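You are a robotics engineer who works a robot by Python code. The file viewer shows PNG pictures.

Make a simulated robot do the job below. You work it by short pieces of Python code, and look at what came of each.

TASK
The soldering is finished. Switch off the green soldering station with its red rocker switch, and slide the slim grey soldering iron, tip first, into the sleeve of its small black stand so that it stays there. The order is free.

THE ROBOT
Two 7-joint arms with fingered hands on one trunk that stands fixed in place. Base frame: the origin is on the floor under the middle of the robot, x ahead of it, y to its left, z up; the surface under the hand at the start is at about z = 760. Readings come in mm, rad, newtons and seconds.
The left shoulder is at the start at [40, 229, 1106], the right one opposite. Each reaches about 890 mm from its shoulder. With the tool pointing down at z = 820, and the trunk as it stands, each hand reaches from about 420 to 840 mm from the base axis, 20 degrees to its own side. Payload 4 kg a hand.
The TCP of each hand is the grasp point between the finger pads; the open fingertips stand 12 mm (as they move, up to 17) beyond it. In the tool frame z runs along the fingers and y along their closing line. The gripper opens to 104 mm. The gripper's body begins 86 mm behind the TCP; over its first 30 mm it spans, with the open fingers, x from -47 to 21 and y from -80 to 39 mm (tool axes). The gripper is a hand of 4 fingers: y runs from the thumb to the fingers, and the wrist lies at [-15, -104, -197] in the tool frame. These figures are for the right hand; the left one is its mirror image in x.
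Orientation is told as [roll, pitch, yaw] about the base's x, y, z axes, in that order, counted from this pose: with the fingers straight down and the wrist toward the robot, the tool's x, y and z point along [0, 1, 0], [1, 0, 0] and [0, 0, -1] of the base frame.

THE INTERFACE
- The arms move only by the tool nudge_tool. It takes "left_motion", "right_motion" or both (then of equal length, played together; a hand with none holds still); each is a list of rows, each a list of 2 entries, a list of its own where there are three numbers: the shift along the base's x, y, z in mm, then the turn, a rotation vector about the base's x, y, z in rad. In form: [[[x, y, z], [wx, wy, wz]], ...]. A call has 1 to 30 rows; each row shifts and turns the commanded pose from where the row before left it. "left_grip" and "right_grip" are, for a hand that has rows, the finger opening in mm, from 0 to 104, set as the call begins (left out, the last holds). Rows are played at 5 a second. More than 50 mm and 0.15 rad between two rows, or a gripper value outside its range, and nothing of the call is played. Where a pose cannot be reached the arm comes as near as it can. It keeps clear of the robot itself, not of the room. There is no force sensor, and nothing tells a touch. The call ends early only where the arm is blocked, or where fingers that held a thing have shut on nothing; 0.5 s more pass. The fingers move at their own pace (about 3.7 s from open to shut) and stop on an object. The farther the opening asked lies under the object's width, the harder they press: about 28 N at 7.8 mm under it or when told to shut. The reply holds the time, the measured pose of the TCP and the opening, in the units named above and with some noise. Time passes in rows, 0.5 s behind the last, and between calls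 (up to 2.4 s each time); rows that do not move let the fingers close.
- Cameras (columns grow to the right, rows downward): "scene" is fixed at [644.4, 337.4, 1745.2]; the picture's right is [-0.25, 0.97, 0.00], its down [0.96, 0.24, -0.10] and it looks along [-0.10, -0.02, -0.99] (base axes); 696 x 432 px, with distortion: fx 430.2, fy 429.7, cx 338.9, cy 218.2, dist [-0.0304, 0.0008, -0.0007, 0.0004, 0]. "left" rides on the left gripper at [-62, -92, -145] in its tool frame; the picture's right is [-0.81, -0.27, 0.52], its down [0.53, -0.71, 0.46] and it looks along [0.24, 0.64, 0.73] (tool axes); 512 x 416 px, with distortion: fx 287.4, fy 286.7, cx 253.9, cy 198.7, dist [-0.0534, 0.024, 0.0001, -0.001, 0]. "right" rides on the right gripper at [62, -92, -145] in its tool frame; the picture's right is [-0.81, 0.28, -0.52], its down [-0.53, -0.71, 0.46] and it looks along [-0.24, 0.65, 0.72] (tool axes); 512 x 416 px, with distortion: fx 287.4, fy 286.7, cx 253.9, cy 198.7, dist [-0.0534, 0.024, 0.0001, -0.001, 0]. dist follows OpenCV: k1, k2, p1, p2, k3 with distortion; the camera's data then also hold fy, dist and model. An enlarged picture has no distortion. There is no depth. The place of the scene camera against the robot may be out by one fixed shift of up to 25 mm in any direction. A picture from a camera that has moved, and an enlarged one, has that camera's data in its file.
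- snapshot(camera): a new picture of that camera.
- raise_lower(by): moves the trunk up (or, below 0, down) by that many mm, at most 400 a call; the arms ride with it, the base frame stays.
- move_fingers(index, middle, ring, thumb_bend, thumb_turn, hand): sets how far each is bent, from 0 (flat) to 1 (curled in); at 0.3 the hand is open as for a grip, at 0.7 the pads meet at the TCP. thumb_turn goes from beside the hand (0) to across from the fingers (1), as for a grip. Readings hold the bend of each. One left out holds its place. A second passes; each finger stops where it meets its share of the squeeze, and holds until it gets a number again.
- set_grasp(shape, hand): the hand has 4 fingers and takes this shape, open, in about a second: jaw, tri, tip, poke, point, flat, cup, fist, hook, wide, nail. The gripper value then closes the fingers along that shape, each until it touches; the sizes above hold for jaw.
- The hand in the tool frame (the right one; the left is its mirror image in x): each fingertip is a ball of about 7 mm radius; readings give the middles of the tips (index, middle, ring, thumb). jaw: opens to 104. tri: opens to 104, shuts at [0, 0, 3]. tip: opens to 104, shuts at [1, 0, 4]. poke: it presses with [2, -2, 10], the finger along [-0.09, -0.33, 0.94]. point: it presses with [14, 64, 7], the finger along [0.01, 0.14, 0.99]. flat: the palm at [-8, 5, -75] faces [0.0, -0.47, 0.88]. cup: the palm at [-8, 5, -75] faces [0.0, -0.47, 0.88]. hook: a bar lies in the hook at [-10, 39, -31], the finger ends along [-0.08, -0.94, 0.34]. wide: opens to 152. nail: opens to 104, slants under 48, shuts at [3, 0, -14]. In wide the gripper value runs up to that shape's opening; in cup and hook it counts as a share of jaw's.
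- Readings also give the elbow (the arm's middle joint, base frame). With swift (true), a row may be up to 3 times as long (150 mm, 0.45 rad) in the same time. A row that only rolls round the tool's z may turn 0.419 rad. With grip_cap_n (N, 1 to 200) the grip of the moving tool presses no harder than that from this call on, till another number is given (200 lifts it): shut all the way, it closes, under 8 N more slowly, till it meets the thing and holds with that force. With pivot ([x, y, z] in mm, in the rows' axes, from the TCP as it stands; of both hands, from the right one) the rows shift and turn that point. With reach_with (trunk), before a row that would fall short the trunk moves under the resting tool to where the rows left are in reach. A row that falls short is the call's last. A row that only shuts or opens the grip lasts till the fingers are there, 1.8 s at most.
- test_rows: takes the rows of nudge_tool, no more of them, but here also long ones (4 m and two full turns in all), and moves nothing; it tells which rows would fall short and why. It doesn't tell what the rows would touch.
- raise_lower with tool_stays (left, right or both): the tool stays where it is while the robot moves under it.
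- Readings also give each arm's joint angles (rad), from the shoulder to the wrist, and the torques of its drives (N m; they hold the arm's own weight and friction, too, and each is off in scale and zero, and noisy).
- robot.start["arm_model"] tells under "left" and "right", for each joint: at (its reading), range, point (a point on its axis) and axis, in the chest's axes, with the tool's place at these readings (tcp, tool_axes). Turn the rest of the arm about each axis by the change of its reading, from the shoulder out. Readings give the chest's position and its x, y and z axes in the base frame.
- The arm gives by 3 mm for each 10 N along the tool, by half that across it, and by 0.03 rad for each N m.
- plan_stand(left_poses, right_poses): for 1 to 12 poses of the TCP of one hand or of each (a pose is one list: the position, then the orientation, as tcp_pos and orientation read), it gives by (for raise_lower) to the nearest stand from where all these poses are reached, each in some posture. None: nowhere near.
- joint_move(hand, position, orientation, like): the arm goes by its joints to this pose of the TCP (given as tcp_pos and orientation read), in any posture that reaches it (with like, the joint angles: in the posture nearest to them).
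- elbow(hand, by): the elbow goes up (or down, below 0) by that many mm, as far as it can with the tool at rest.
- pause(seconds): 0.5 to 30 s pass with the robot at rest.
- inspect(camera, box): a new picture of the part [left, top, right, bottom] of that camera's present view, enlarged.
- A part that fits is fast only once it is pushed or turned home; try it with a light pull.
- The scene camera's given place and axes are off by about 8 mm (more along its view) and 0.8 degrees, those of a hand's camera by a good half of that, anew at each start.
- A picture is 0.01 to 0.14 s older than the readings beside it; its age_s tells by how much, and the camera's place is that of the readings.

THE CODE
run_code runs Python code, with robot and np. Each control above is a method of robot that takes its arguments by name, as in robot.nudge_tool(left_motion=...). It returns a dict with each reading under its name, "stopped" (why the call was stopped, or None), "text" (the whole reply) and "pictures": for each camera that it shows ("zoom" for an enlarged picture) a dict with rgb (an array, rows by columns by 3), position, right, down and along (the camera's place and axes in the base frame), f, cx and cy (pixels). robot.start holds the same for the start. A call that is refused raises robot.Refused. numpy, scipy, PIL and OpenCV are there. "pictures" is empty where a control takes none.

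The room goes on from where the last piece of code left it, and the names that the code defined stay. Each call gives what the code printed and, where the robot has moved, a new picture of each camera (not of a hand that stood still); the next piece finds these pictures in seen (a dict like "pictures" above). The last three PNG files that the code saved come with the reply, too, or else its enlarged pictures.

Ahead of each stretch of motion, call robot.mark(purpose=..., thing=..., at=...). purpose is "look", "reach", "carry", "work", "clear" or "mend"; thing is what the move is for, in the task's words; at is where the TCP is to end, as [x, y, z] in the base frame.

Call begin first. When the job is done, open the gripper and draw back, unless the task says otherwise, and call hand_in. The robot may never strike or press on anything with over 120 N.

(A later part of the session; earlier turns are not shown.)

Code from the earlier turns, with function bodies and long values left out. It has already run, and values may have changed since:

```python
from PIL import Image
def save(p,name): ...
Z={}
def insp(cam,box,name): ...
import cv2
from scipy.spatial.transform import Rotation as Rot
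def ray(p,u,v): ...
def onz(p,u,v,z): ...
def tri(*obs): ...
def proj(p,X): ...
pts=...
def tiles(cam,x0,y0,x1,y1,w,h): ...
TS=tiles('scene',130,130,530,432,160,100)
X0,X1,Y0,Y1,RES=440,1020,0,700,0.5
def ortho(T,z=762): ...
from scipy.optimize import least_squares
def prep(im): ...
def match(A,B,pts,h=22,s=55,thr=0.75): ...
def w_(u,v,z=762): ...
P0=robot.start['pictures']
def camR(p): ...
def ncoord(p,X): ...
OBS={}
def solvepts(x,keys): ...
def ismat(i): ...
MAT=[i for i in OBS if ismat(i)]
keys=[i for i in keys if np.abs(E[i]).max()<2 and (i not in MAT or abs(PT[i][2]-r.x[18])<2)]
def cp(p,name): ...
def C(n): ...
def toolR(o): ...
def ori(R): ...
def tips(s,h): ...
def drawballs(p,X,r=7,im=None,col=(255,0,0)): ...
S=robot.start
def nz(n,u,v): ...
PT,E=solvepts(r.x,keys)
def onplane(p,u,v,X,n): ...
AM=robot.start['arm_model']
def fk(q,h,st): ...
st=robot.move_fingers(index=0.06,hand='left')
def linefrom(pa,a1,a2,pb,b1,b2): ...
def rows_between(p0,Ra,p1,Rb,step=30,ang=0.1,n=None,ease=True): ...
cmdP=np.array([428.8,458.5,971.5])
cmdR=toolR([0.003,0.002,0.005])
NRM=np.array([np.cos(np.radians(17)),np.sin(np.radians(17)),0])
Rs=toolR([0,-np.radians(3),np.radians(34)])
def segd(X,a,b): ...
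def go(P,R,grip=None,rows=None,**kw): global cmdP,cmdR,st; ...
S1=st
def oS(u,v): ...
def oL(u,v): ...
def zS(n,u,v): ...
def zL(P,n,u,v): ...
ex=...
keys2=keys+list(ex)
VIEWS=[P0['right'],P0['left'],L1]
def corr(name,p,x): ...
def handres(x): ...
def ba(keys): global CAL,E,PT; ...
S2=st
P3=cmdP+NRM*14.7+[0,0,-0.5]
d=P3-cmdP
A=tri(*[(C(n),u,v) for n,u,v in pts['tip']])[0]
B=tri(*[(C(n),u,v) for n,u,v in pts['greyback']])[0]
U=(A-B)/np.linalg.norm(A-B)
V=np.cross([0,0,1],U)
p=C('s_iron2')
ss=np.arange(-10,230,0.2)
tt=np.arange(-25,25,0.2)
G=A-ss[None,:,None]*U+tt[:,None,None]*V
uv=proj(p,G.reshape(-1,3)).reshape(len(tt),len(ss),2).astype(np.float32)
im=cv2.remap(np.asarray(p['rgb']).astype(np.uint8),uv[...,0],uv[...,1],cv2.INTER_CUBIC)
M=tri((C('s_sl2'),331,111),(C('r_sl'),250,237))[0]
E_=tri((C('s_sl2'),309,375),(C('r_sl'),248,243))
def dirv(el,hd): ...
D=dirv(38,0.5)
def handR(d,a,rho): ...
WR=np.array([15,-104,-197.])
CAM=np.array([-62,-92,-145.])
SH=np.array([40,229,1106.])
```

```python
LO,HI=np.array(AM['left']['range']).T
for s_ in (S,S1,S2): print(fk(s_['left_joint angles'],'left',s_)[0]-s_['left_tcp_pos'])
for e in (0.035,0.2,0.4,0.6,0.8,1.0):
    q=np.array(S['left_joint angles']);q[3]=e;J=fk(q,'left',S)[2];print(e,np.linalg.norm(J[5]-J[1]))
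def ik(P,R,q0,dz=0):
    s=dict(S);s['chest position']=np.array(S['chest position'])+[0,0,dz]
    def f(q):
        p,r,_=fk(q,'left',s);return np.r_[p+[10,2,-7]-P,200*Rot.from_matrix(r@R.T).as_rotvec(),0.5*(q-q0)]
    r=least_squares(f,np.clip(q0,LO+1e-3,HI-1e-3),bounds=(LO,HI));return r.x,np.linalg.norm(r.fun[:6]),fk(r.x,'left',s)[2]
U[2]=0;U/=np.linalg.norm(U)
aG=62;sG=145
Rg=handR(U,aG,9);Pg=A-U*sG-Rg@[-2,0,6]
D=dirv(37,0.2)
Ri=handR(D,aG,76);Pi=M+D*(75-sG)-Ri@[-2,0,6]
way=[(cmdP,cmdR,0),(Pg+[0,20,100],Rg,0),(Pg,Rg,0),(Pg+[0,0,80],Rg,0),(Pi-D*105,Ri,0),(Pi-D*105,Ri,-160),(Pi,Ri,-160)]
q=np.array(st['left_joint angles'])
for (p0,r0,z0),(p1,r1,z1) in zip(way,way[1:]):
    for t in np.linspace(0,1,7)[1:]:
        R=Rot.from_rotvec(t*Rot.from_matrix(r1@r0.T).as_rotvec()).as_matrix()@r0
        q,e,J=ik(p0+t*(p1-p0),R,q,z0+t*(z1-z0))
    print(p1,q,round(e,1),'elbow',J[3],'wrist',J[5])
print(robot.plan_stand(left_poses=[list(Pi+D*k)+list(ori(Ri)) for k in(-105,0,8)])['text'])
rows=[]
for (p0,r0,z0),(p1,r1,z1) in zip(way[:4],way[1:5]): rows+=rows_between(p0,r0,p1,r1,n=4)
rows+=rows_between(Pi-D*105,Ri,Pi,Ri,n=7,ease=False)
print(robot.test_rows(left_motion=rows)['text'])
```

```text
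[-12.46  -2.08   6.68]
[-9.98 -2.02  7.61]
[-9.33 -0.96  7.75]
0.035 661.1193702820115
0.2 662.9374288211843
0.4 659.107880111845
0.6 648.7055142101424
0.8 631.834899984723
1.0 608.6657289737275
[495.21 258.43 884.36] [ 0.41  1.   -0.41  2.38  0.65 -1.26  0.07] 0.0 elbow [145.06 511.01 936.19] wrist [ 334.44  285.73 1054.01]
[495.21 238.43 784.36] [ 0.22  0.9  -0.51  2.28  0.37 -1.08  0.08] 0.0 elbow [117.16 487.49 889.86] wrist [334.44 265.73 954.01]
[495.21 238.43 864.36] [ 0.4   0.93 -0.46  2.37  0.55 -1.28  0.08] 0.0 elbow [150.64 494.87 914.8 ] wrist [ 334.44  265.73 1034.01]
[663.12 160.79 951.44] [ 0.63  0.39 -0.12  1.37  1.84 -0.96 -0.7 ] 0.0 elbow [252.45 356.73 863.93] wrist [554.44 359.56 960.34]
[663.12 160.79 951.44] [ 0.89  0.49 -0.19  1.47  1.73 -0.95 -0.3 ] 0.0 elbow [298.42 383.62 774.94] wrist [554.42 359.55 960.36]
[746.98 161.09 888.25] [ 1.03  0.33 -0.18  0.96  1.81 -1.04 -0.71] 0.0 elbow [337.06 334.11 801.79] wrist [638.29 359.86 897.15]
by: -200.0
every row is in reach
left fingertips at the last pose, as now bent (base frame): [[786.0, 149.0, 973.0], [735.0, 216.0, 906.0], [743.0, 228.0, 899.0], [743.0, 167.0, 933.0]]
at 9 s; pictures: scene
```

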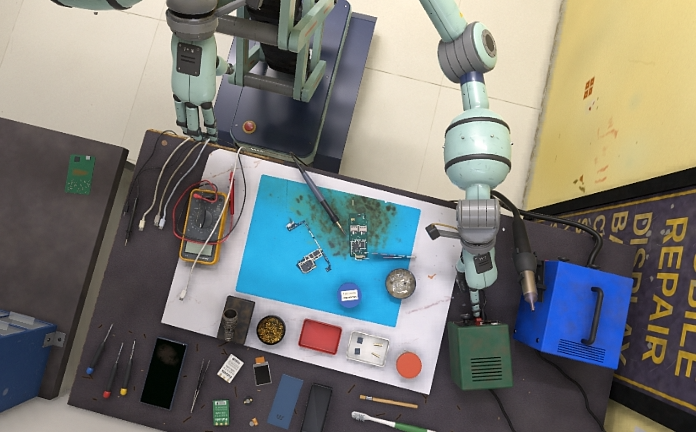

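```python
from scipy.interpolate import PchipInterpolator
def curve(ts,Ps,fr,Ra,Rb):
    # rows through waypoints Ps at row numbers ts; fr = share of the turn Ra->Rb at each
    t=np.arange(ts[-1]+1);P=PchipInterpolator(ts,np.array(Ps,float))(t);f=PchipInterpolator(ts,fr)(t)
    rv=Rot.from_matrix(Rb@Ra.T).as_rotvec()
    rows=[[(P[i+1]-P[i]).tolist(),(rv*(f[i+1]-f[i])).tolist()] for i in range(len(t)-1)]
    print('max step',max(np.linalg.norm(r[0]) for r in rows),max(np.linalg.norm(r[1]) for r in rows));return rows
aG=62;sG=146
Rg=handR(U,aG,9);Pg=A-U*sG-Rg@[-2,0,6]
Ri=handR(D,aG,79);Pi=M+D*(75-sG)-Ri@[-2,0,6]
Ph=Pg+[0,0,65]
t=robot.test_rows(left_motion=rows_between(cmdP,cmdR,Ph,Rg,n=5)+rows_between(Ph,Rg,Pi-D*105,Ri,n=5)+rows_between(Pi-D*105,Ri,Pi,Ri,n=4)+[[(D*4).tolist(),[0,0,0]]]*6)
print(t['text'])
Pb=cmdP-NRM*28+[0,0,6]
rows=curve([0,3,6,13,19,20],[cmdP,Pb,[548,565,815],[508,375,865],Ph+[0,8,1],Ph],[0,0,0.08,0.62,0.98,1],cmdR,Rg)
robot.mark(purpose='reach',thing='slim grey soldering iron',at=Ph.tolist())
go(Ph,Rg,rows=rows)
st=robot.set_grasp(shape='jaw',hand='left');print(st['text'])
```

```text
left hand would fall short: row 19, 20 (row 19: the arm is stretched; short by 6.0 mm and 0.0 rad; the last pose is in reach with the trunk moved by -50.0 mm; with reach_with the robot looks for a place from which the rows are in reach)
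left fingertips at the last pose, as now bent (base frame): [[804.0, 155.0, 959.0], [751.0, 216.0, 889.0], [759.0, 229.0, 882.0], [761.0, 169.0, 919.0]]
max step 32.07212980697767 0.12295570770303206
stopped None cmd [494.54 237.68 849.36] [0.489, -0.157, -0.736]
left_tcp_pos [492.3, 236.9, 850.0]
left_orientation [0.489, -0.158, -0.738]
left_gripper_width 45.6
left_bend [0.06, 1.0, 1.0, 0.99, 0.87]
left_fingertips [[-10.2, 90.6, -17.2], [10.8, -7.7, -57.0], [25.7, -9.8, -63.6], [-18.5, 31.3, -25.8]]
left_joint angles [0.337, 0.929, -0.468, 2.381, 0.492, -1.23, 0.087]
left_joint torques [9.09, 7.56, 6.29, 3.05, -0.46, 0.84, -0.06]
left_elbow [138.7, 496.1, 911.6]
chest position [15.7, -1.1, 1104.9]
clock: 14.4
left_tcp_pos: [492.2, 236.6, 849.8]
left_orientation: [0.488, -0.156, -0.739]
left_gripper_width: 93.5
left_shape: jaw
left_bend: [0.3, 0.36, 0.38, 0.32, 0.96]
left_fingertips: [[-6.8, 59.0, 1.6], [10.7, 51.3, 4.2], [27.1, 49.6, 1.5], [-2.4, -53.7, 3.9]]
left_joint angles: [0.339, 0.93, -0.466, 2.379, 0.497, -1.23, 0.087]
left_joint torques: [9.71, 7.74, 6.03, 3.62, -0.53, 0.78, -0.08]
left_elbow: [138.8, 499.9, 911.3]
right_tcp_pos: [444.6, 88.1, 1038.0]
right_orientation: [-0.001, 0.0, -0.001]
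right_gripper_width: 103.6
right_shape: jaw
right_bend: [0.3, 0.3, 0.3, 0.3, 0.97]
right_fingertips: [[5.8, 57.7, 2.3], [-10.6, 58.8, 3.9], [-28.5, 59.8, -0.9], [0.3, -59.2, 2.0]]
right_joint angles: [1.976, 0.126, -1.536, 1.894, -1.81, 1.655, -1.388]
right_joint torques: [16.18, 2.6, 8.67, -5.24, -0.53, 0.22, -0.03]
right_elbow: [356.9, -240.9, 1241.8]
trunk travel left (down, up): [-312.0, 195.0]
chest position: [15.7, -1.1, 1104.9]
chest axes: [[0.9999, 0.0001, -0.0135], [-0.0001, 1.0, 0.0], [0.0135, 0.0, 0.9999]]
at 15 s; pictures: scene, left
```

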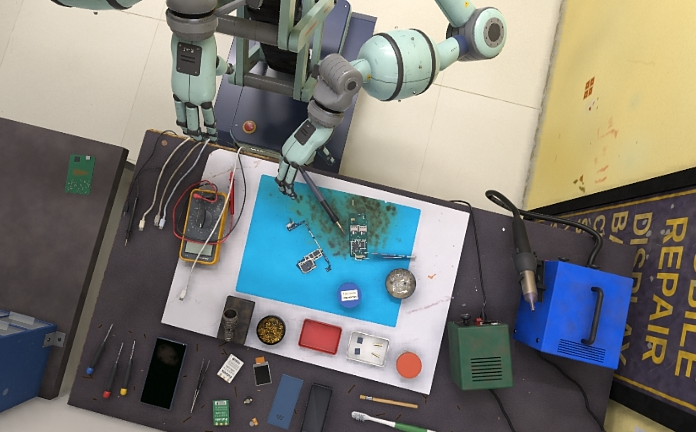

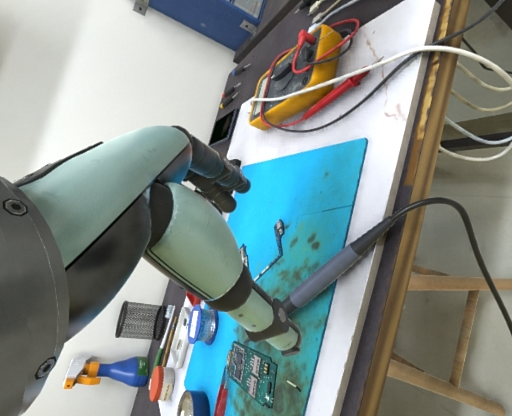

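```python
sn=robot.snapshot(camera='left');L3=sn['pictures']['left'];print(sn.keys(),L3['position'],seen['left']['position'])
S3=st
TL3=tiles('left',225,125,430,416,128,104)
OL3=ortho([cp(p,'left') for p in TL3],z=769)
OSc=ortho([cp(p,'scene') for p in TS],z=769)
Image.fromarray(np.vstack([OL3[:450,150:950],OSc[:450,150:950]])).save('a.png')
insp('left',[270,200,410,330],'l_iron3')
insp('right',[0,140,150,320],'r_h3')
```

```text
dict_keys(['stopped', 'text', 'taken', 'pictures']) [330.2 215.1 932.9] [330.2 215.1 932.9]
l_iron3 (416, 512, 3) 896.8
r_h3 (416, 512, 3) 644.7
at 19 s; pictures: a.png, l_iron3.png, r_h3.png
```

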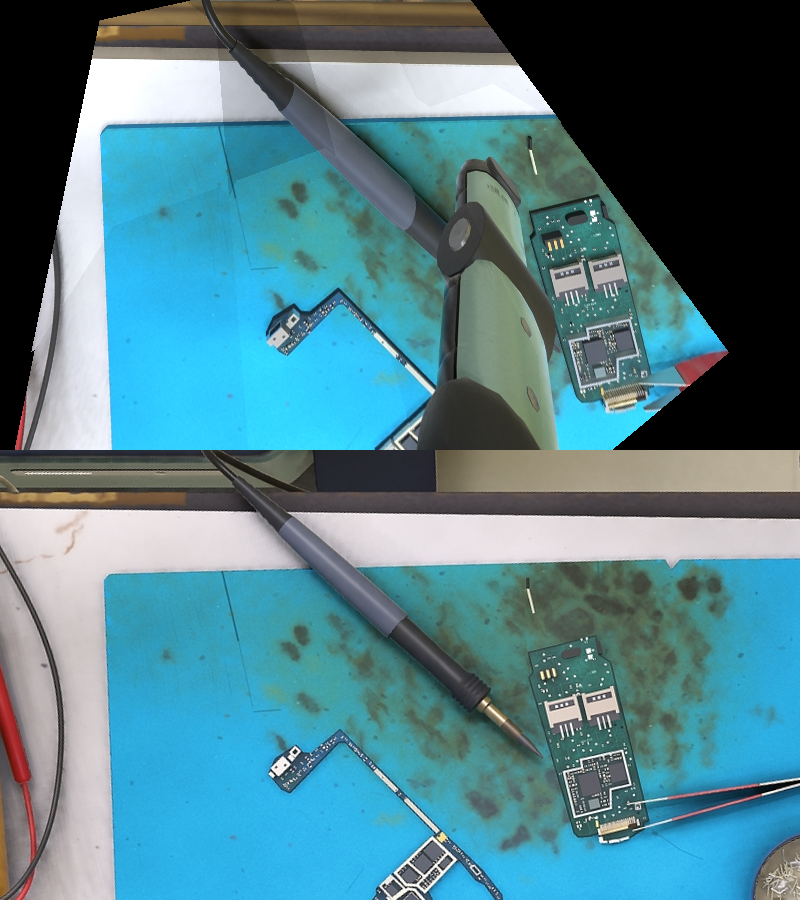

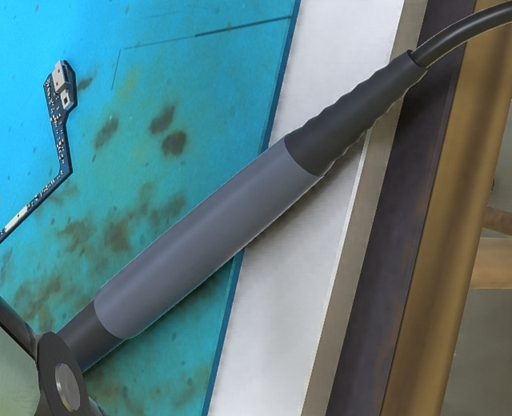

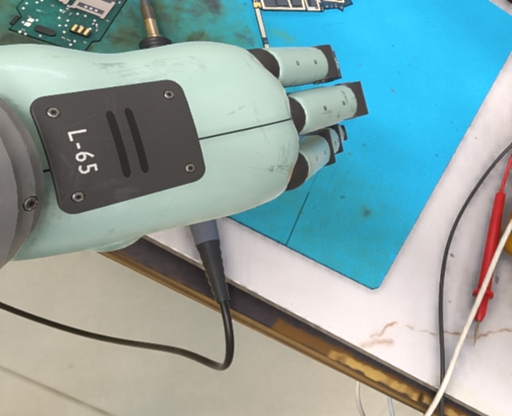

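```python
OL3n=ortho(TL3,z=762+0)
L3c=cp(L3,'left');Sc=cp(P0['scene'],'scene')
# feature places in the corrected scene ortho
ids=[i for i in keys if 764<PT[i][2]<774]
uv=[((PT[i][1]-Y0)/RES,(PT[i][0]-X0)/RES) for i in ids]
m3=match(OSc,OL3,[(round(a),round(b)) for a,b in uv],h=20,s=22,thr=0.72)
for j,(u,v,m) in m3.items():
    i=ids[j];c=OBS[i][0][2]
    d=camR(Sc)@np.array([c[0],c[1],1]);X=Sc['position']+d*(769-Sc['position'][2])/d[2]
    X=X+w_(u,v,769)-w_(round(uv[j][0]),round(uv[j][1]),769)
    OBS[i]=[o for o in OBS[i] if o[1] is not L3]+[('left',L3,ncoord(L3c,X))]
print(len(m3))
if not any(v is L3 for v in VIEWS): VIEWS.append(L3)
ba(keys2)
print('rms L3',np.sqrt(np.mean([E[ids[j]][-2:]**2 for j in m3])))
for k in ex: print(k,PT[k])
pts['greyback']=[('s_iron',283,170),('r_iron',209,265),('l_iron3',303,156)]
pts['greyfront']=[('s_iron',358,280),('r_iron',177,145),('l_iron',268,198),('l_iron3',114,317)]
pts['mouth']=[('s_sl2',331,111),('r_sl',250,237)]
for k in('tip','greyfront','greyback','mouth'):
    print(k,*tri(*[(C(n),u,v) for n,u,v in pts[k]]))
print([(PT[i].round(1)) for i in keys if i in MAT and PT[i][0]<545 and PT[i][1]<310])
```

```text
52
[-0.05  2.97 28.58] [-0.24  0.18  0.32] +- [1.51 2.91 2.48] [0.16 0.09 0.13]
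[-2.14  0.95  3.93] [ 0.1  -0.28 -0.33] +- [0.78 0.79 1.55] [0.16 0.15 0.16]
[-2.07  1.45 -6.96] [ 0.08 -0.15 -0.38] +- [0.72 0.71 1.51] [0.13 0.13 0.12]
mat 770.9008458351886 1.658711789188552
[[ 0.29 -0.45  0.32 -0.22  0.    0.39]
 [-0.03 -0.41 -0.09  0.15 -0.45  0.44]
 [ 0.32  0.14  0.55 -0.45  0.33 -0.87]
 [-0.61  0.75 -0.75 -0.67 -0.03  0.25]]
rms L3 0.32409606902734506
a [554.71 578.71 768.09]
b [584.65 545.64 769.76]
c [490.28 537.02 768.32]
d [490.32 681.3  760.92]
e [623.48 553.25 768.64]
f [674.84 630.19 761.45]
O [693.94 655.48 790.43]
I [695.72 656.1  798.19]
z1 [698.47 661.69 821.15]
z2 [695.78 670.11 821.17]
tip [592.83 345.44 780.32] [0.32 0.42 0.39]
greyfront [528.16 274.58 779.08] [0.56 0.7  0.41 0.57]
greyback [477.8  218.44 777.88] [0.71 0.59 0.55]
mouth [801.35 155.45 845.93] [0.23 0.23]
[array([528.3, 222.8, 770.9]), array([543.3, 222.7, 770.8]), array([542.4, 157.5, 771. ]), array([543. , 175.2, 770.9]), array([536.5, 216. , 770.9]), array([534.6, 192.5, 770.9])]
at 19 s; pictures: none, as the robot has not moved
```

```python
A=tri(*[(C(n),u,v) for n,u,v in pts['tip']])[0];B=tri(*[(C(n),u,v) for n,u,v in pts['greyback']])[0]
U=(A-B)/np.linalg.norm(A-B)
OFF=np.array([-2.1,-0.6,0.4])
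Gp=A-U*sG
Pg=Gp-Rg@[-2,0,6]-OFF
robot.mark(purpose='reach',thing='slim grey soldering iron',at=Pg.tolist())
go(Pg+[0,0,12],Rg,grip=30,n=11)
S4=st;T=tips(st,'left');V=np.cross([0,0,1],U)
print(T);print('rel (along,left,up)',np.stack([(T-Gp)@U,(T-Gp)@V,(T-Gp)[:,2]],1))
insp('left',[225,175,355,295],'l_g4')
insp('right',[30,160,130,270],'r_g4')
insp('scene',[275,145,345,215],'s_g4')
```

```text
stopped None cmd [495.5  237.71 796.  ] [0.489, -0.157, -0.736]
left_tcp_pos [493.8, 237.2, 797.8]
left_orientation [0.488, -0.157, -0.737]
left_gripper_width 31.0
left_bend [0.59, 0.59, 0.59, 0.58, 1.0]
left_fingertips [[-6.2, 22.5, 4.2], [10.9, 21.8, 3.5], [26.9, 21.8, 0.7], [-0.9, -23.6, 3.4]]
left_joint angles [0.23, 0.906, -0.501, 2.307, 0.375, -1.101, 0.084]
left_joint torques [8.98, 6.97, 5.68, 3.86, -0.49, 0.87, -0.01]
left_elbow [115.9, 491.2, 891.4]
chest position [15.6, -1.1, 1104.9]
[[508.67 218.97 794.78]
 [517.08 231.29 803.2 ]
 [524.54 241.83 813.06]
 [477.47 253.1  790.73]]
rel (along,left,up) [[ -4.01 -22.52  16.54]
 [ 10.88 -20.49  24.96]
 [ 23.84 -18.95  34.82]
 [  0.28  23.5   12.49]]
l_g4 (416, 512, 3) 983.2
r_g4 (416, 512, 3) 1058.7
s_g4 (434, 696, 3) 2661.8
at 22 s; pictures: scene, left, l_g4.png, r_g4.png, s_g4.png
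```

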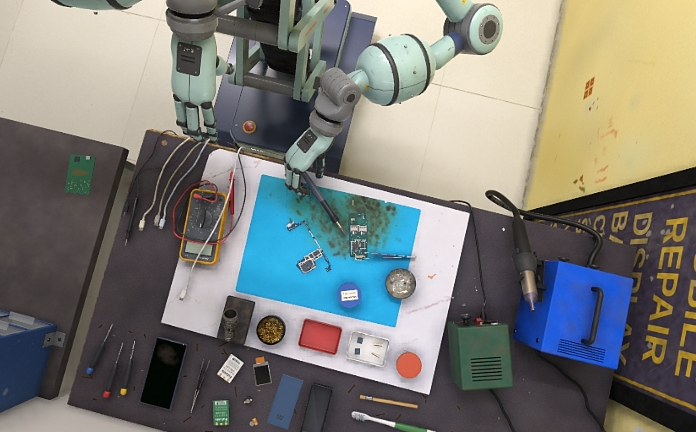

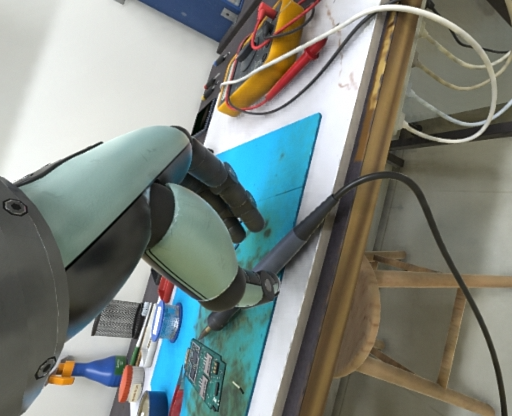

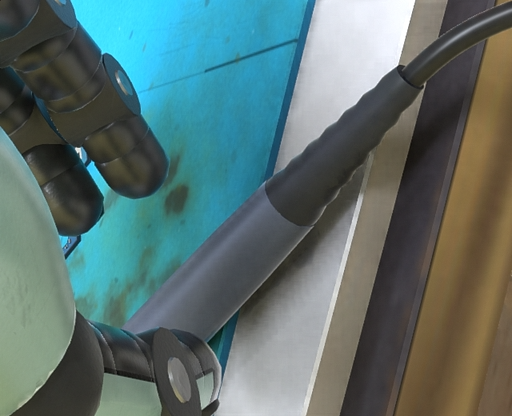

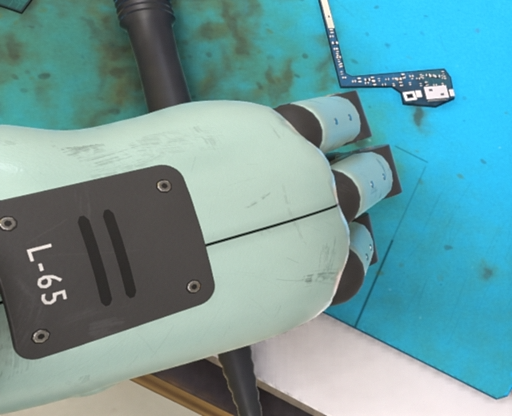

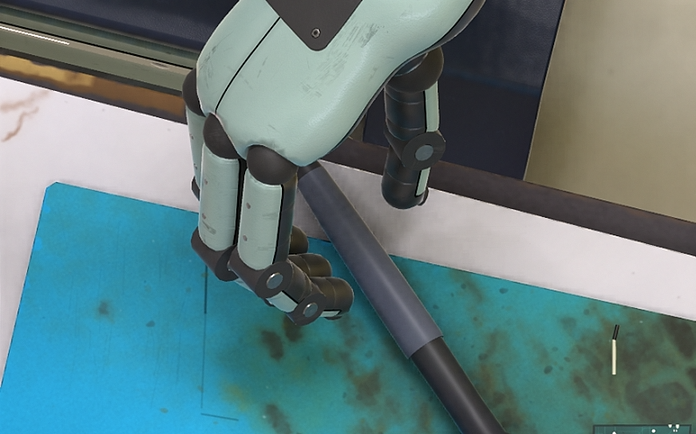

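```python
def drawiron(p,A,U,im=None,col=(255,255,0)):
    for s,r in [(0,0.5),(41,8),(97,7.5),(146,7),(172,5.5),(205,2.8)]: im=drawballs(p,A-U*s,r,im,col)
    return im
ims=[drawiron(C(n),A,U,drawballs(C(n),T)) for n in('l_g4','s_g4')]
Image.fromarray(ims[0]).resize((1024,832),Image.LANCZOS).save('a.png');Image.fromarray(ims[1]).save('b.png')
print(tri((C('s_iron'),283,170),(C('l_g4'),289,205)))
print('index',tri((C('s_g4'),290,242),(C('l_g4'),137,168)),T[0]);print('middle',tri((C('s_g4'),313,271),(C('l_g4'),72,205)),T[1])
```

```text
(array([477.79, 219.12, 779.02]), array([1.24, 1.24]))
index (array([505.88, 220.8 , 797.17]), array([0.54, 0.54])) [508.67 218.97 794.78]
middle (array([514.96, 231.89, 804.89]), array([0.39, 0.39])) [517.08 231.29 803.2 ]
at 22 s; pictures: a.png, b.png
```

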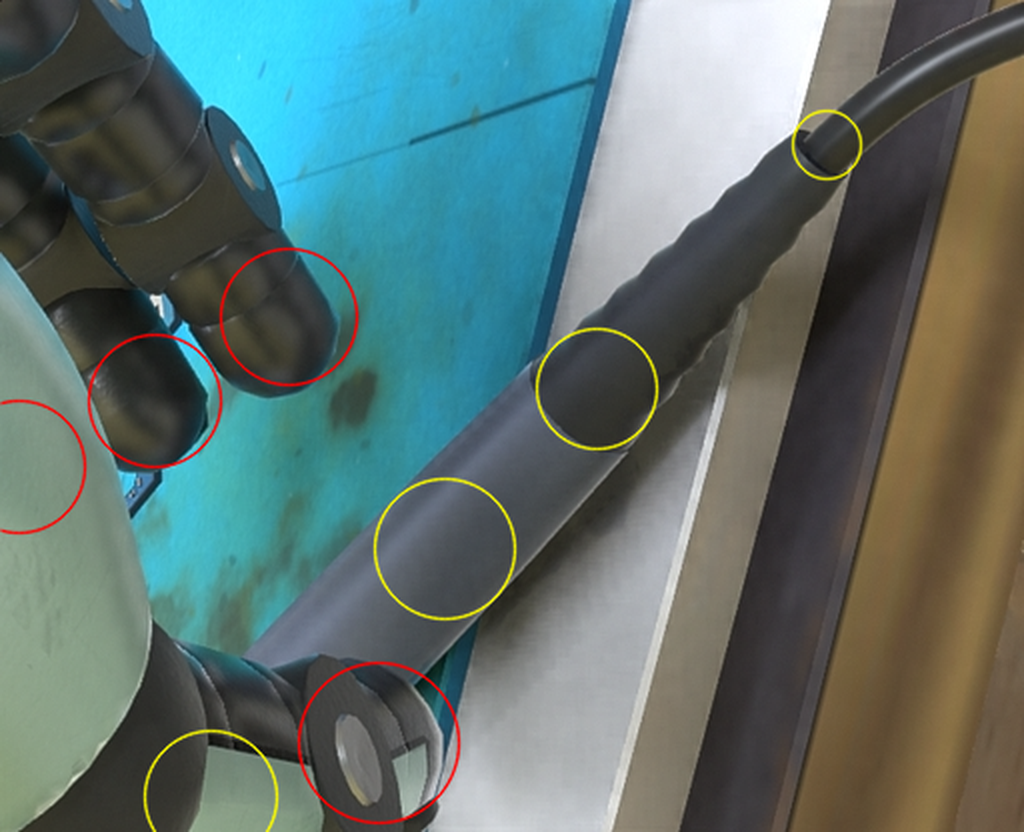

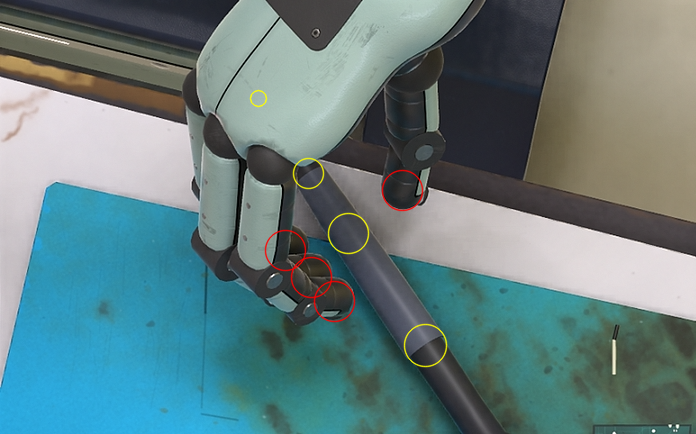

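```python
Pg=cmdP+[0,0,-16]-V*0.5
robot.mark(purpose='reach',thing='slim grey soldering iron',at=Pg.tolist())
d=Pg-cmdP
go(Pg,Rg,rows=[[(d*k).tolist(),[0,0,0]] for k in (0.35,0.35,0.2,0.1)])
go(Pg,Rg,grip=0,rows=[[[0,0,0],[0,0,0]]]*3,grip_cap_n=18)
T=tips(st,'left');print('rel (along,left,up)',np.stack([(T-Gp)@U,(T-Gp)@V,(T-Gp)[:,2]],1))
insp('left',[170,175,350,355],'l_g5')
insp('scene',[275,145,355,235],'s_g5')
Image.fromarray(drawiron(C('s_g5'),A,U)).save('a.png')
```

```text
stopped None cmd [495.87 237.38 780.  ] [0.489, -0.157, -0.736]
left_tcp_pos [492.9, 236.1, 784.6]
left_orientation [0.487, -0.158, -0.739]
left_gripper_width 30.9
left_bend [0.59, 0.59, 0.59, 0.58, 1.0]
left_fingertips [[-6.2, 22.5, 4.2], [10.9, 21.8, 3.5], [26.9, 21.8, 0.7], [0.9, -21.9, 2.8]]
left_joint angles [0.204, 0.894, -0.511, 2.285, 0.342, -1.068, 0.082]
left_joint torques [8.45, 6.93, 4.66, 2.81, -0.32, 0.45, -0.1]
left_elbow [114.0, 488.2, 888.1]
chest position [15.4, -1.2, 1104.9]
stopped None cmd [495.87 237.38 780.  ] [0.489, -0.157, -0.736]
left_tcp_pos [494.4, 236.8, 785.6]
left_orientation [0.495, -0.165, -0.736]
left_gripper_width 3.2
left_bend [0.65, 0.7, 0.71, 0.67, 1.0]
left_fingertips [[-9.0, 9.9, 5.3], [12.5, 8.0, 3.8], [27.0, 2.2, 0.0], [0.5, -9.9, 2.2]]
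left_joint angles [0.204, 0.894, -0.506, 2.283, 0.339, -1.061, 0.084]
left_joint torques [4.79, 6.87, 2.15, 3.28, 0.7, -0.11, 0.03]
left_elbow [114.0, 488.2, 888.1]
chest position [15.5, -1.2, 1104.9]
rel (along,left,up) [[ -6.01 -11.21   0.17]
 [ 12.35  -7.44  11.23]
 [ 23.44  -0.04  20.38]
 [  0.93   9.51   4.06]]
l_g5 (416, 512, 3) 651.1
s_g5 (434, 696, 3) 2070.8
at 26 s; pictures: scene, left, l_g5.png, s_g5.png, a.png
```

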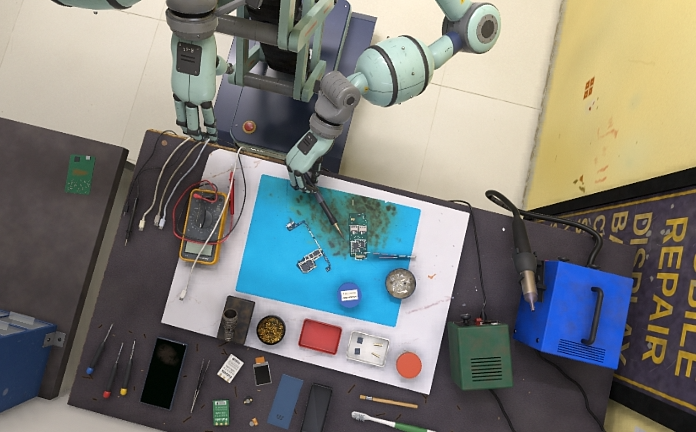

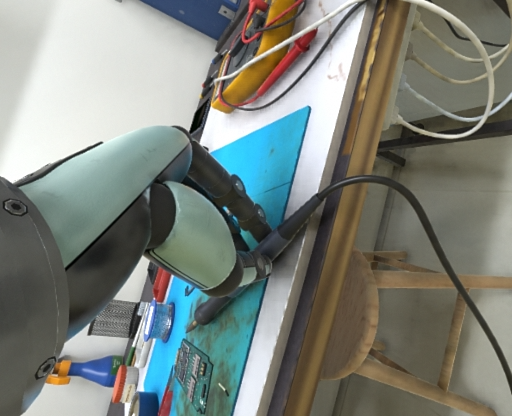

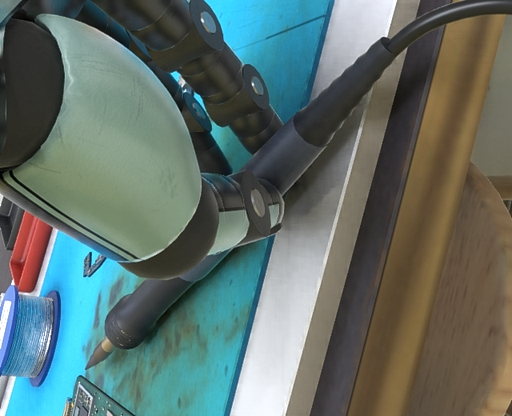

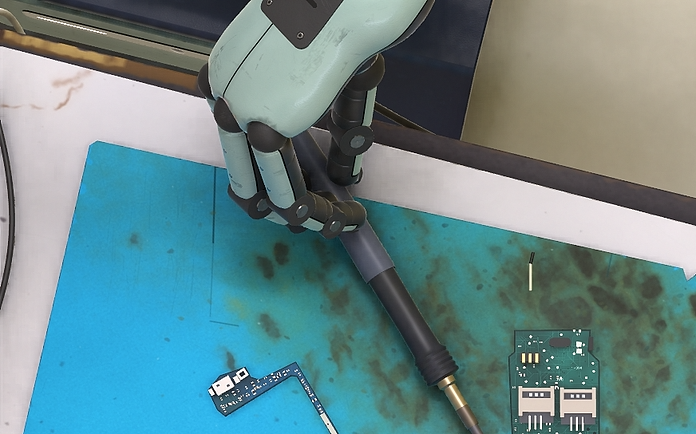

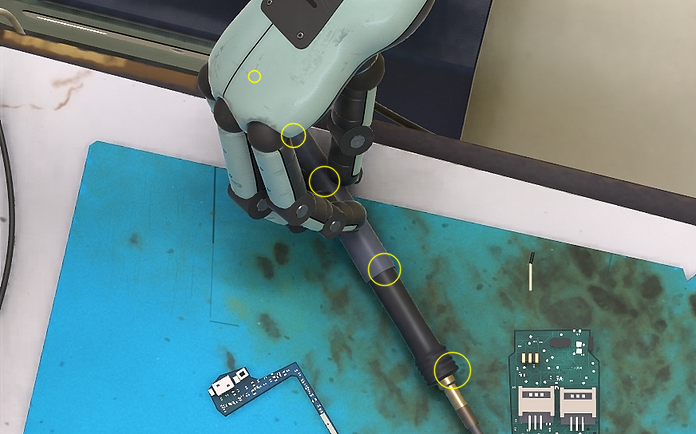

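```python
S5=st
insp('left',[235,200,315,290],'l_g5b')
insp('right',[20,130,120,300],'r_g5')
im=drawiron(C('l_g5b'),A,U,drawballs(C('l_g5b'),T))
Image.fromarray(np.hstack([np.asarray(Z['l_g5b']['rgb']).astype(np.uint8),im])).resize((1536,624),Image.LANCZOS).save('a.png')
Image.fromarray(np.hstack([drawiron(C('l_g5'),A,U),drawiron(C('r_g5'),A,U)])).save('b.png')
```

```text
l_g5b (416, 512, 3) 1315.3
r_g5 (416, 512, 3) 683.4
at 26 s; pictures: r_g5.png, a.png, b.png
```

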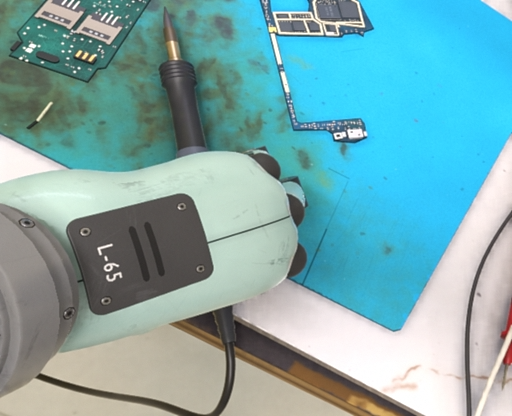

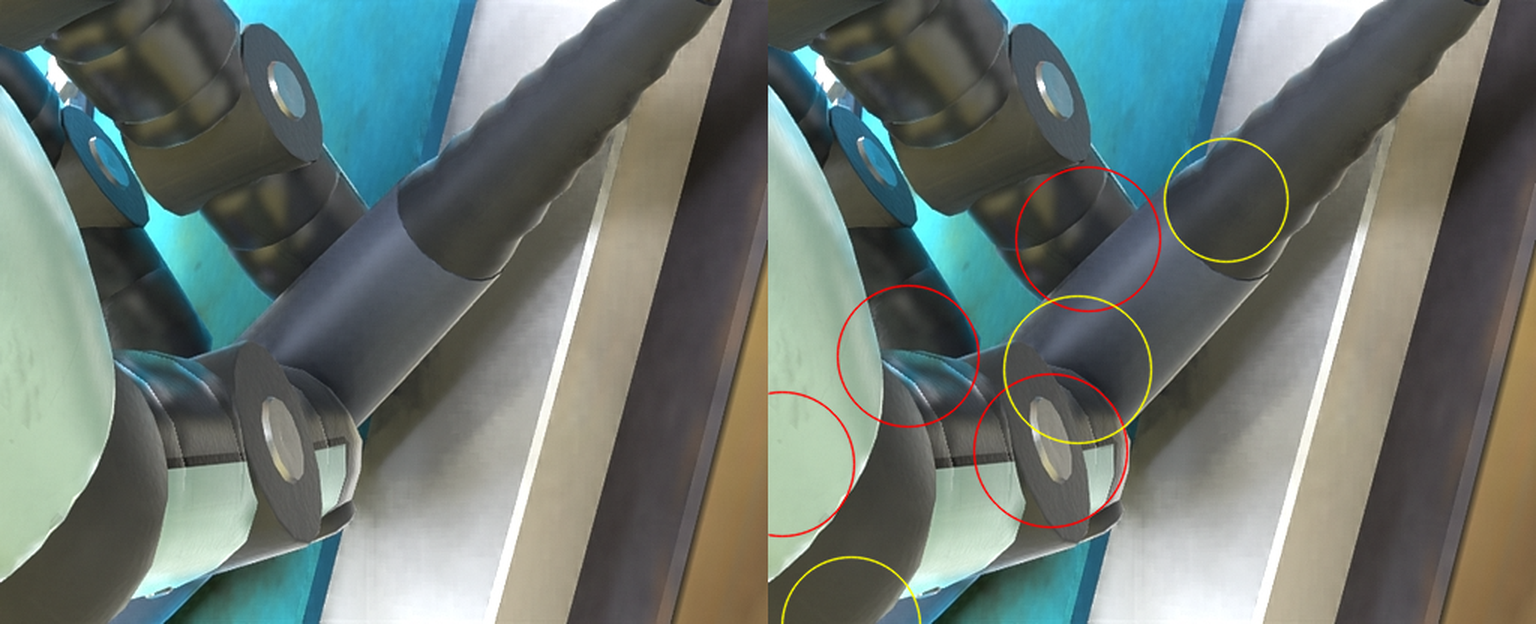

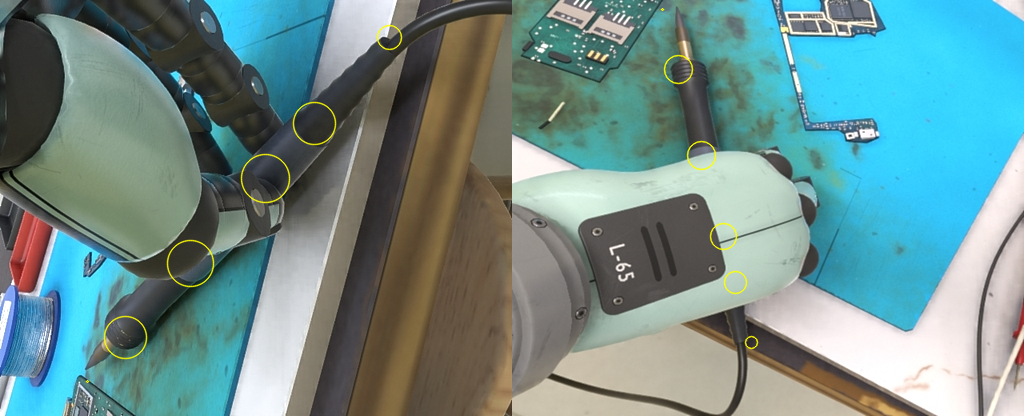

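```python
A5,e1=tri((C('l_g5'),86,369),(C('r_g5'),165,7));E5,e2=tri((C('l_g5'),389,46),(C('r_g5'),231,342))
print(A5,e1,E5,e2,np.linalg.norm(A5-E5));U5=(A5-E5)/np.linalg.norm(A5-E5)
V5=np.cross([0,0,1],U5);W5=np.cross(U5,V5)
print((T-A5)@np.stack([U5,V5,W5],1))
R5=toolR(S5['left_orientation']);print(R5.T@U5,R5.T@(A5-S5['left_tcp_pos']))
```

```text
[599.19 342.63 779.81] [0.92 0.92] [452.98 196.19 778.6 ] [0.26 0.26] 206.9315684757485
[[-153.79  -12.1    -0.5 ]
 [-135.72   -7.45   10.46]
 [-125.08    0.47   19.54]
 [-147.89    8.93    3.36]]
[0.88 0.05 0.48] [127.7    5.58  76.66]
at 26 s; pictures: none, as the robot has not moved
```

```python
Pl=cmdP+[0,0,40]
robot.mark(purpose='carry',thing='slim grey soldering iron',at=Pl.tolist())
go(Pl,Rg,rows=[[[0,0,k],[0,0,0]] for k in (3,5,7,8,9,8)])
S6=st;T=tips(st,'left')
insp('left',[170,175,350,355],'l_g6')
insp('scene',[275,145,355,240],'s_g6')
insp('right',[20,105,120,285],'r_g6')
```

```text
stopped None cmd [495.87 237.38 820.  ] [0.489, -0.157, -0.736]
left_tcp_pos [493.0, 236.8, 821.5]
left_orientation [0.487, -0.16, -0.738]
left_gripper_width 0.4
left_bend [0.66, 0.72, 0.72, 0.68, 1.0]
left_fingertips [[-6.1, 9.4, 5.2], [12.0, 1.3, 1.2], [27.9, 0.0, 0.2], [0.6, -9.5, 2.2]]
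left_joint angles [0.276, 0.918, -0.485, 2.342, 0.429, -1.157, 0.084]
left_joint torques [9.27, 8.23, 6.02, 3.55, -0.47, 0.86, -0.1]
left_elbow [127.4, 497.2, 899.3]
chest position [15.7, -1.0, 1104.9]
l_g6 (416, 512, 3) 651.1
s_g6 (434, 696, 3) 1960.2
r_g6 (416, 512, 3) 645.6
at 28 s; pictures: scene, left, l_g6.png, s_g6.png, r_g6.png
```

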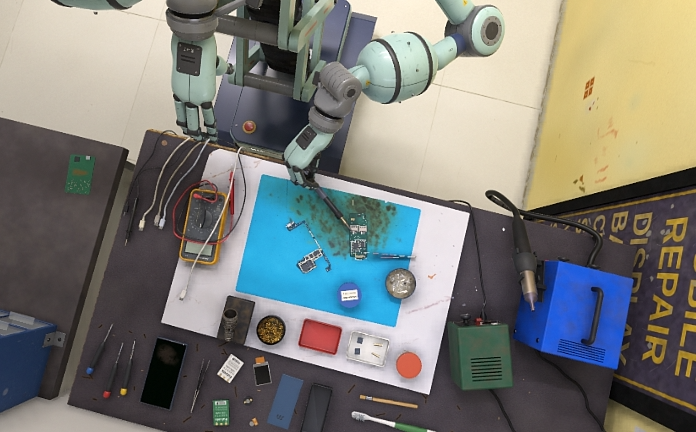

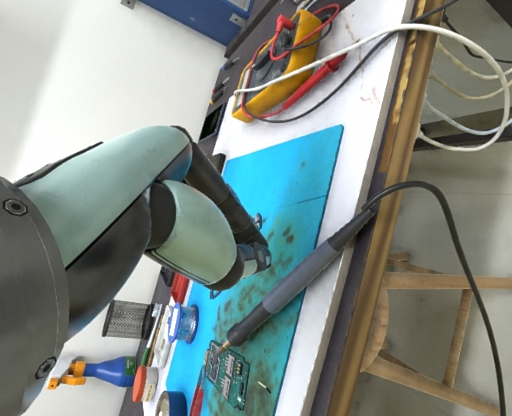

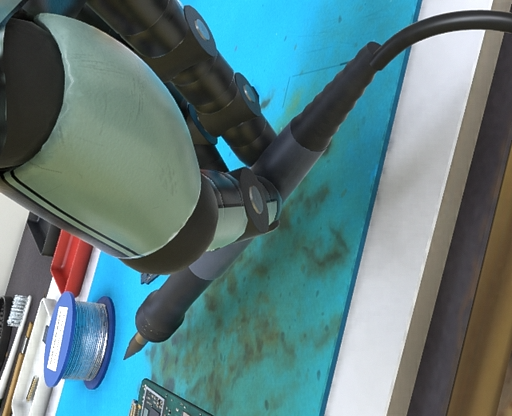

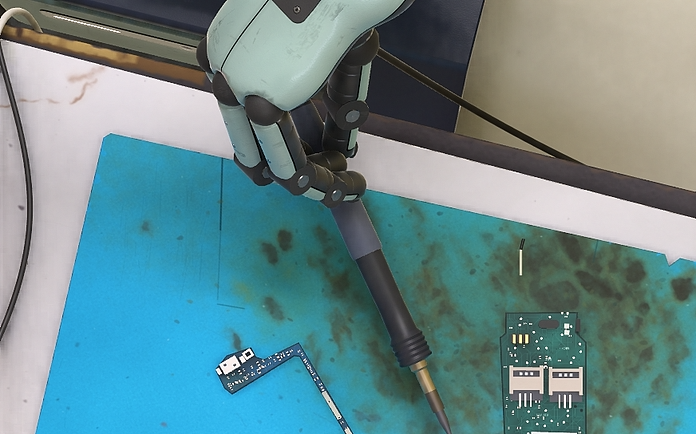

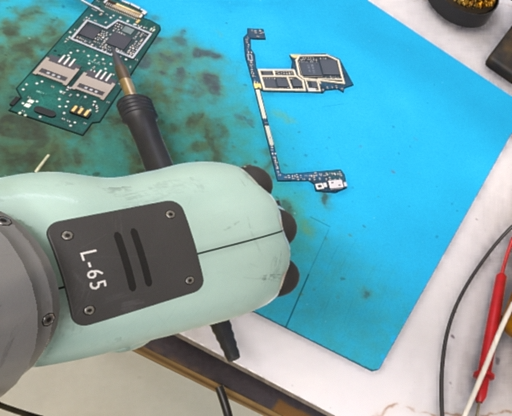

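```python
sn=robot.snapshot(camera='left');L7=sn['pictures']['left'];print(sn['text'])
insp('left',[190,170,400,400],'l_g7')
insp('scene',[275,145,385,265],'s_g7')
insp('right',[0,105,120,305],'r_g7')
```

```text
taken
l_g7 (416, 512, 3) 505.1
s_g7 (434, 696, 3) 1552.4
r_g7 (416, 512, 3) 580.2
at 29 s; pictures: l_g7.png, s_g7.png, r_g7.png
```

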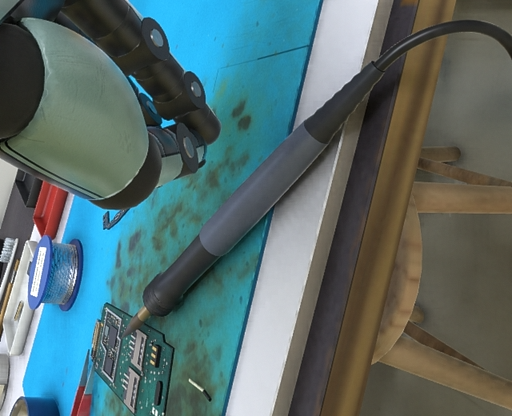

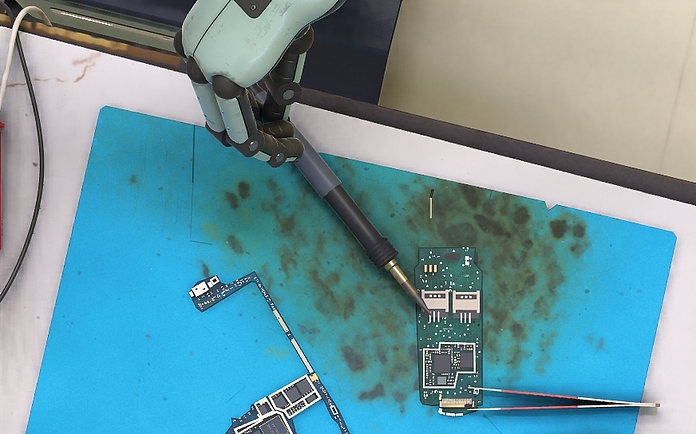

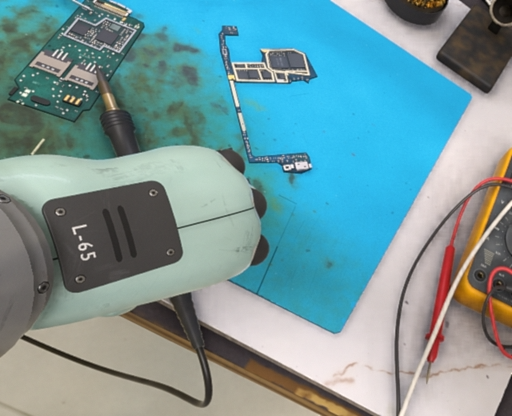

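```python
A7,e1=tri((C('l_g7'),126,337),(C('r_g7'),97,69),(C('s_g7'),430,313));E7,e2=tri((C('l_g7'),377,67),(C('r_g7'),199,345))
F7,e3=tri((C('l_g7'),211,244),(C('s_g7'),332,190))
print(A7,e1,E7,e2,F7,e3,np.linalg.norm(A7-E7));U7=(A7-E7)/np.linalg.norm(A7-E7);print(U7,np.degrees(np.arctan2(U7[1],U7[0])))
print('mat edge',[onz(C('s_g7'),u,v,770.9) for u,v in [(195,124),(330,156),(430,180)]])
robot.mark(purpose='mend',thing='slim grey soldering iron',at=(A7-U7*120).tolist())
st=robot.set_grasp(shape='tip',hand='left');print(st['left_bend'],st['left_fingertips'],st['left_tcp_pos'])
```

```text
[577.31 353.96 778.56] [0.88 1.28 0.73] [452.65 194.02 778.41] [0.38 0.38] [519.2  279.64 780.76] [0.84 0.84] 202.78108274952018
[0.61 0.79 0.  ] 52.06901782197001
mat edge [array([498.64, 186.17, 770.9 ]), array([497.94, 271.88, 770.9 ]), array([497.6 , 335.21, 770.9 ])]
[0.33, 0.92, 0.93, 0.34, 0.98] [[-1.9, 56.2, 2.7], [9.1, -4.3, -45.7], [25.4, -8.0, -51.9], [0.0, -57.6, 2.0]] [492.9, 236.7, 821.5]
at 30 s; pictures: scene, left
```

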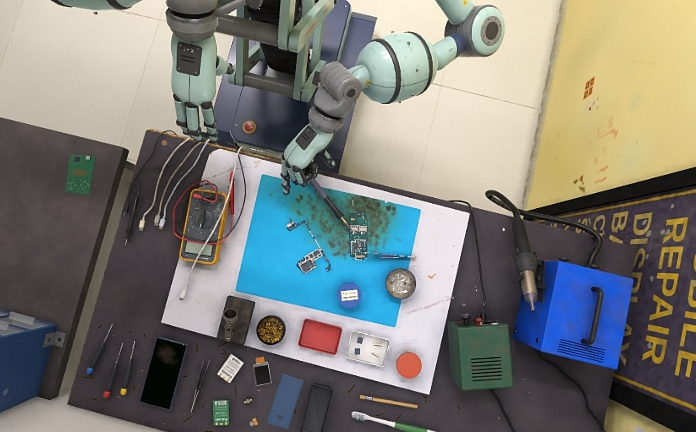

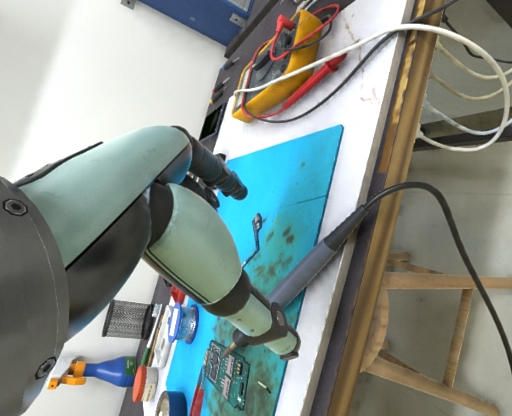

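```python
U=U7.copy();U[2]=0;U/=np.linalg.norm(U);V=np.cross([0,0,1],U)
sG=124;aG=55
Gp=np.array([519.0,279.4,779.0])-U*(sG-96);A=Gp+U*sG
Rg=handR(U,aG,11);OFF=np.array([-2.3,-0.6,1.0])
Pg=Gp-Rg@[-0.5,0,3.5]-OFF
robot.mark(purpose='mend',thing='slim grey soldering iron',at=Pg.tolist())
rows=curve([0,7,14],[cmdP,Pg+[0,0,26],Pg+[0,0,8]],[0,0.8,1],cmdR,Rg)
go(Pg+[0,0,8],Rg,grip=24,rows=rows)
def rel():
    global T
    T=tips(st,'left');print('rel (along,left,up)',np.stack([(T-Gp)@U,(T-Gp)@V,(T-Gp)[:,2]],1)[[0,3]])
rel()
insp('left',[225,195,315,295],'l_g8');insp('scene',[285,160,335,205],'s_g8')
for n,f in(('l_g8','a.png'),('s_g8','b.png')):
    Image.fromarray(np.hstack([np.asarray(Z[n]['rgb']).astype(np.uint8),drawiron(C(n),A,U,drawballs(C(n),T))])).save(f)
```

```text
max step 4.6819778323958445 0.024215269566667485
stopped None cmd [502.63 257.02 789.1 ] [0.611, -0.192, -0.662]
left_tcp_pos [500.1, 256.6, 789.8]
left_orientation [0.608, -0.197, -0.665]
left_gripper_width 23.1
left_bend [0.6, 0.93, 0.95, 0.62, 1.0]
left_fingertips [[-0.6, 19.1, 3.3], [9.2, -3.9, -47.8], [24.9, -6.6, -54.9], [-0.8, -19.6, 1.7]]
left_joint angles [0.148, 0.873, -0.494, 2.302, 0.126, -1.087, 0.143]
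left_joint torques [8.42, 7.21, 5.57, 4.75, -0.62, 0.72, -0.05]
left_elbow [101.3, 486.5, 880.2]
chest position [15.6, -1.0, 1104.9]
rel (along,left,up) [[ -0.27 -18.44  11.55]
 [ -1.23  19.75   5.15]]
l_g8 (416, 512, 3) 1183.2
s_g8 (434, 696, 3) 4145.6
at 34 s; pictures: scene, left, s_g8.png, a.png, b.png
```

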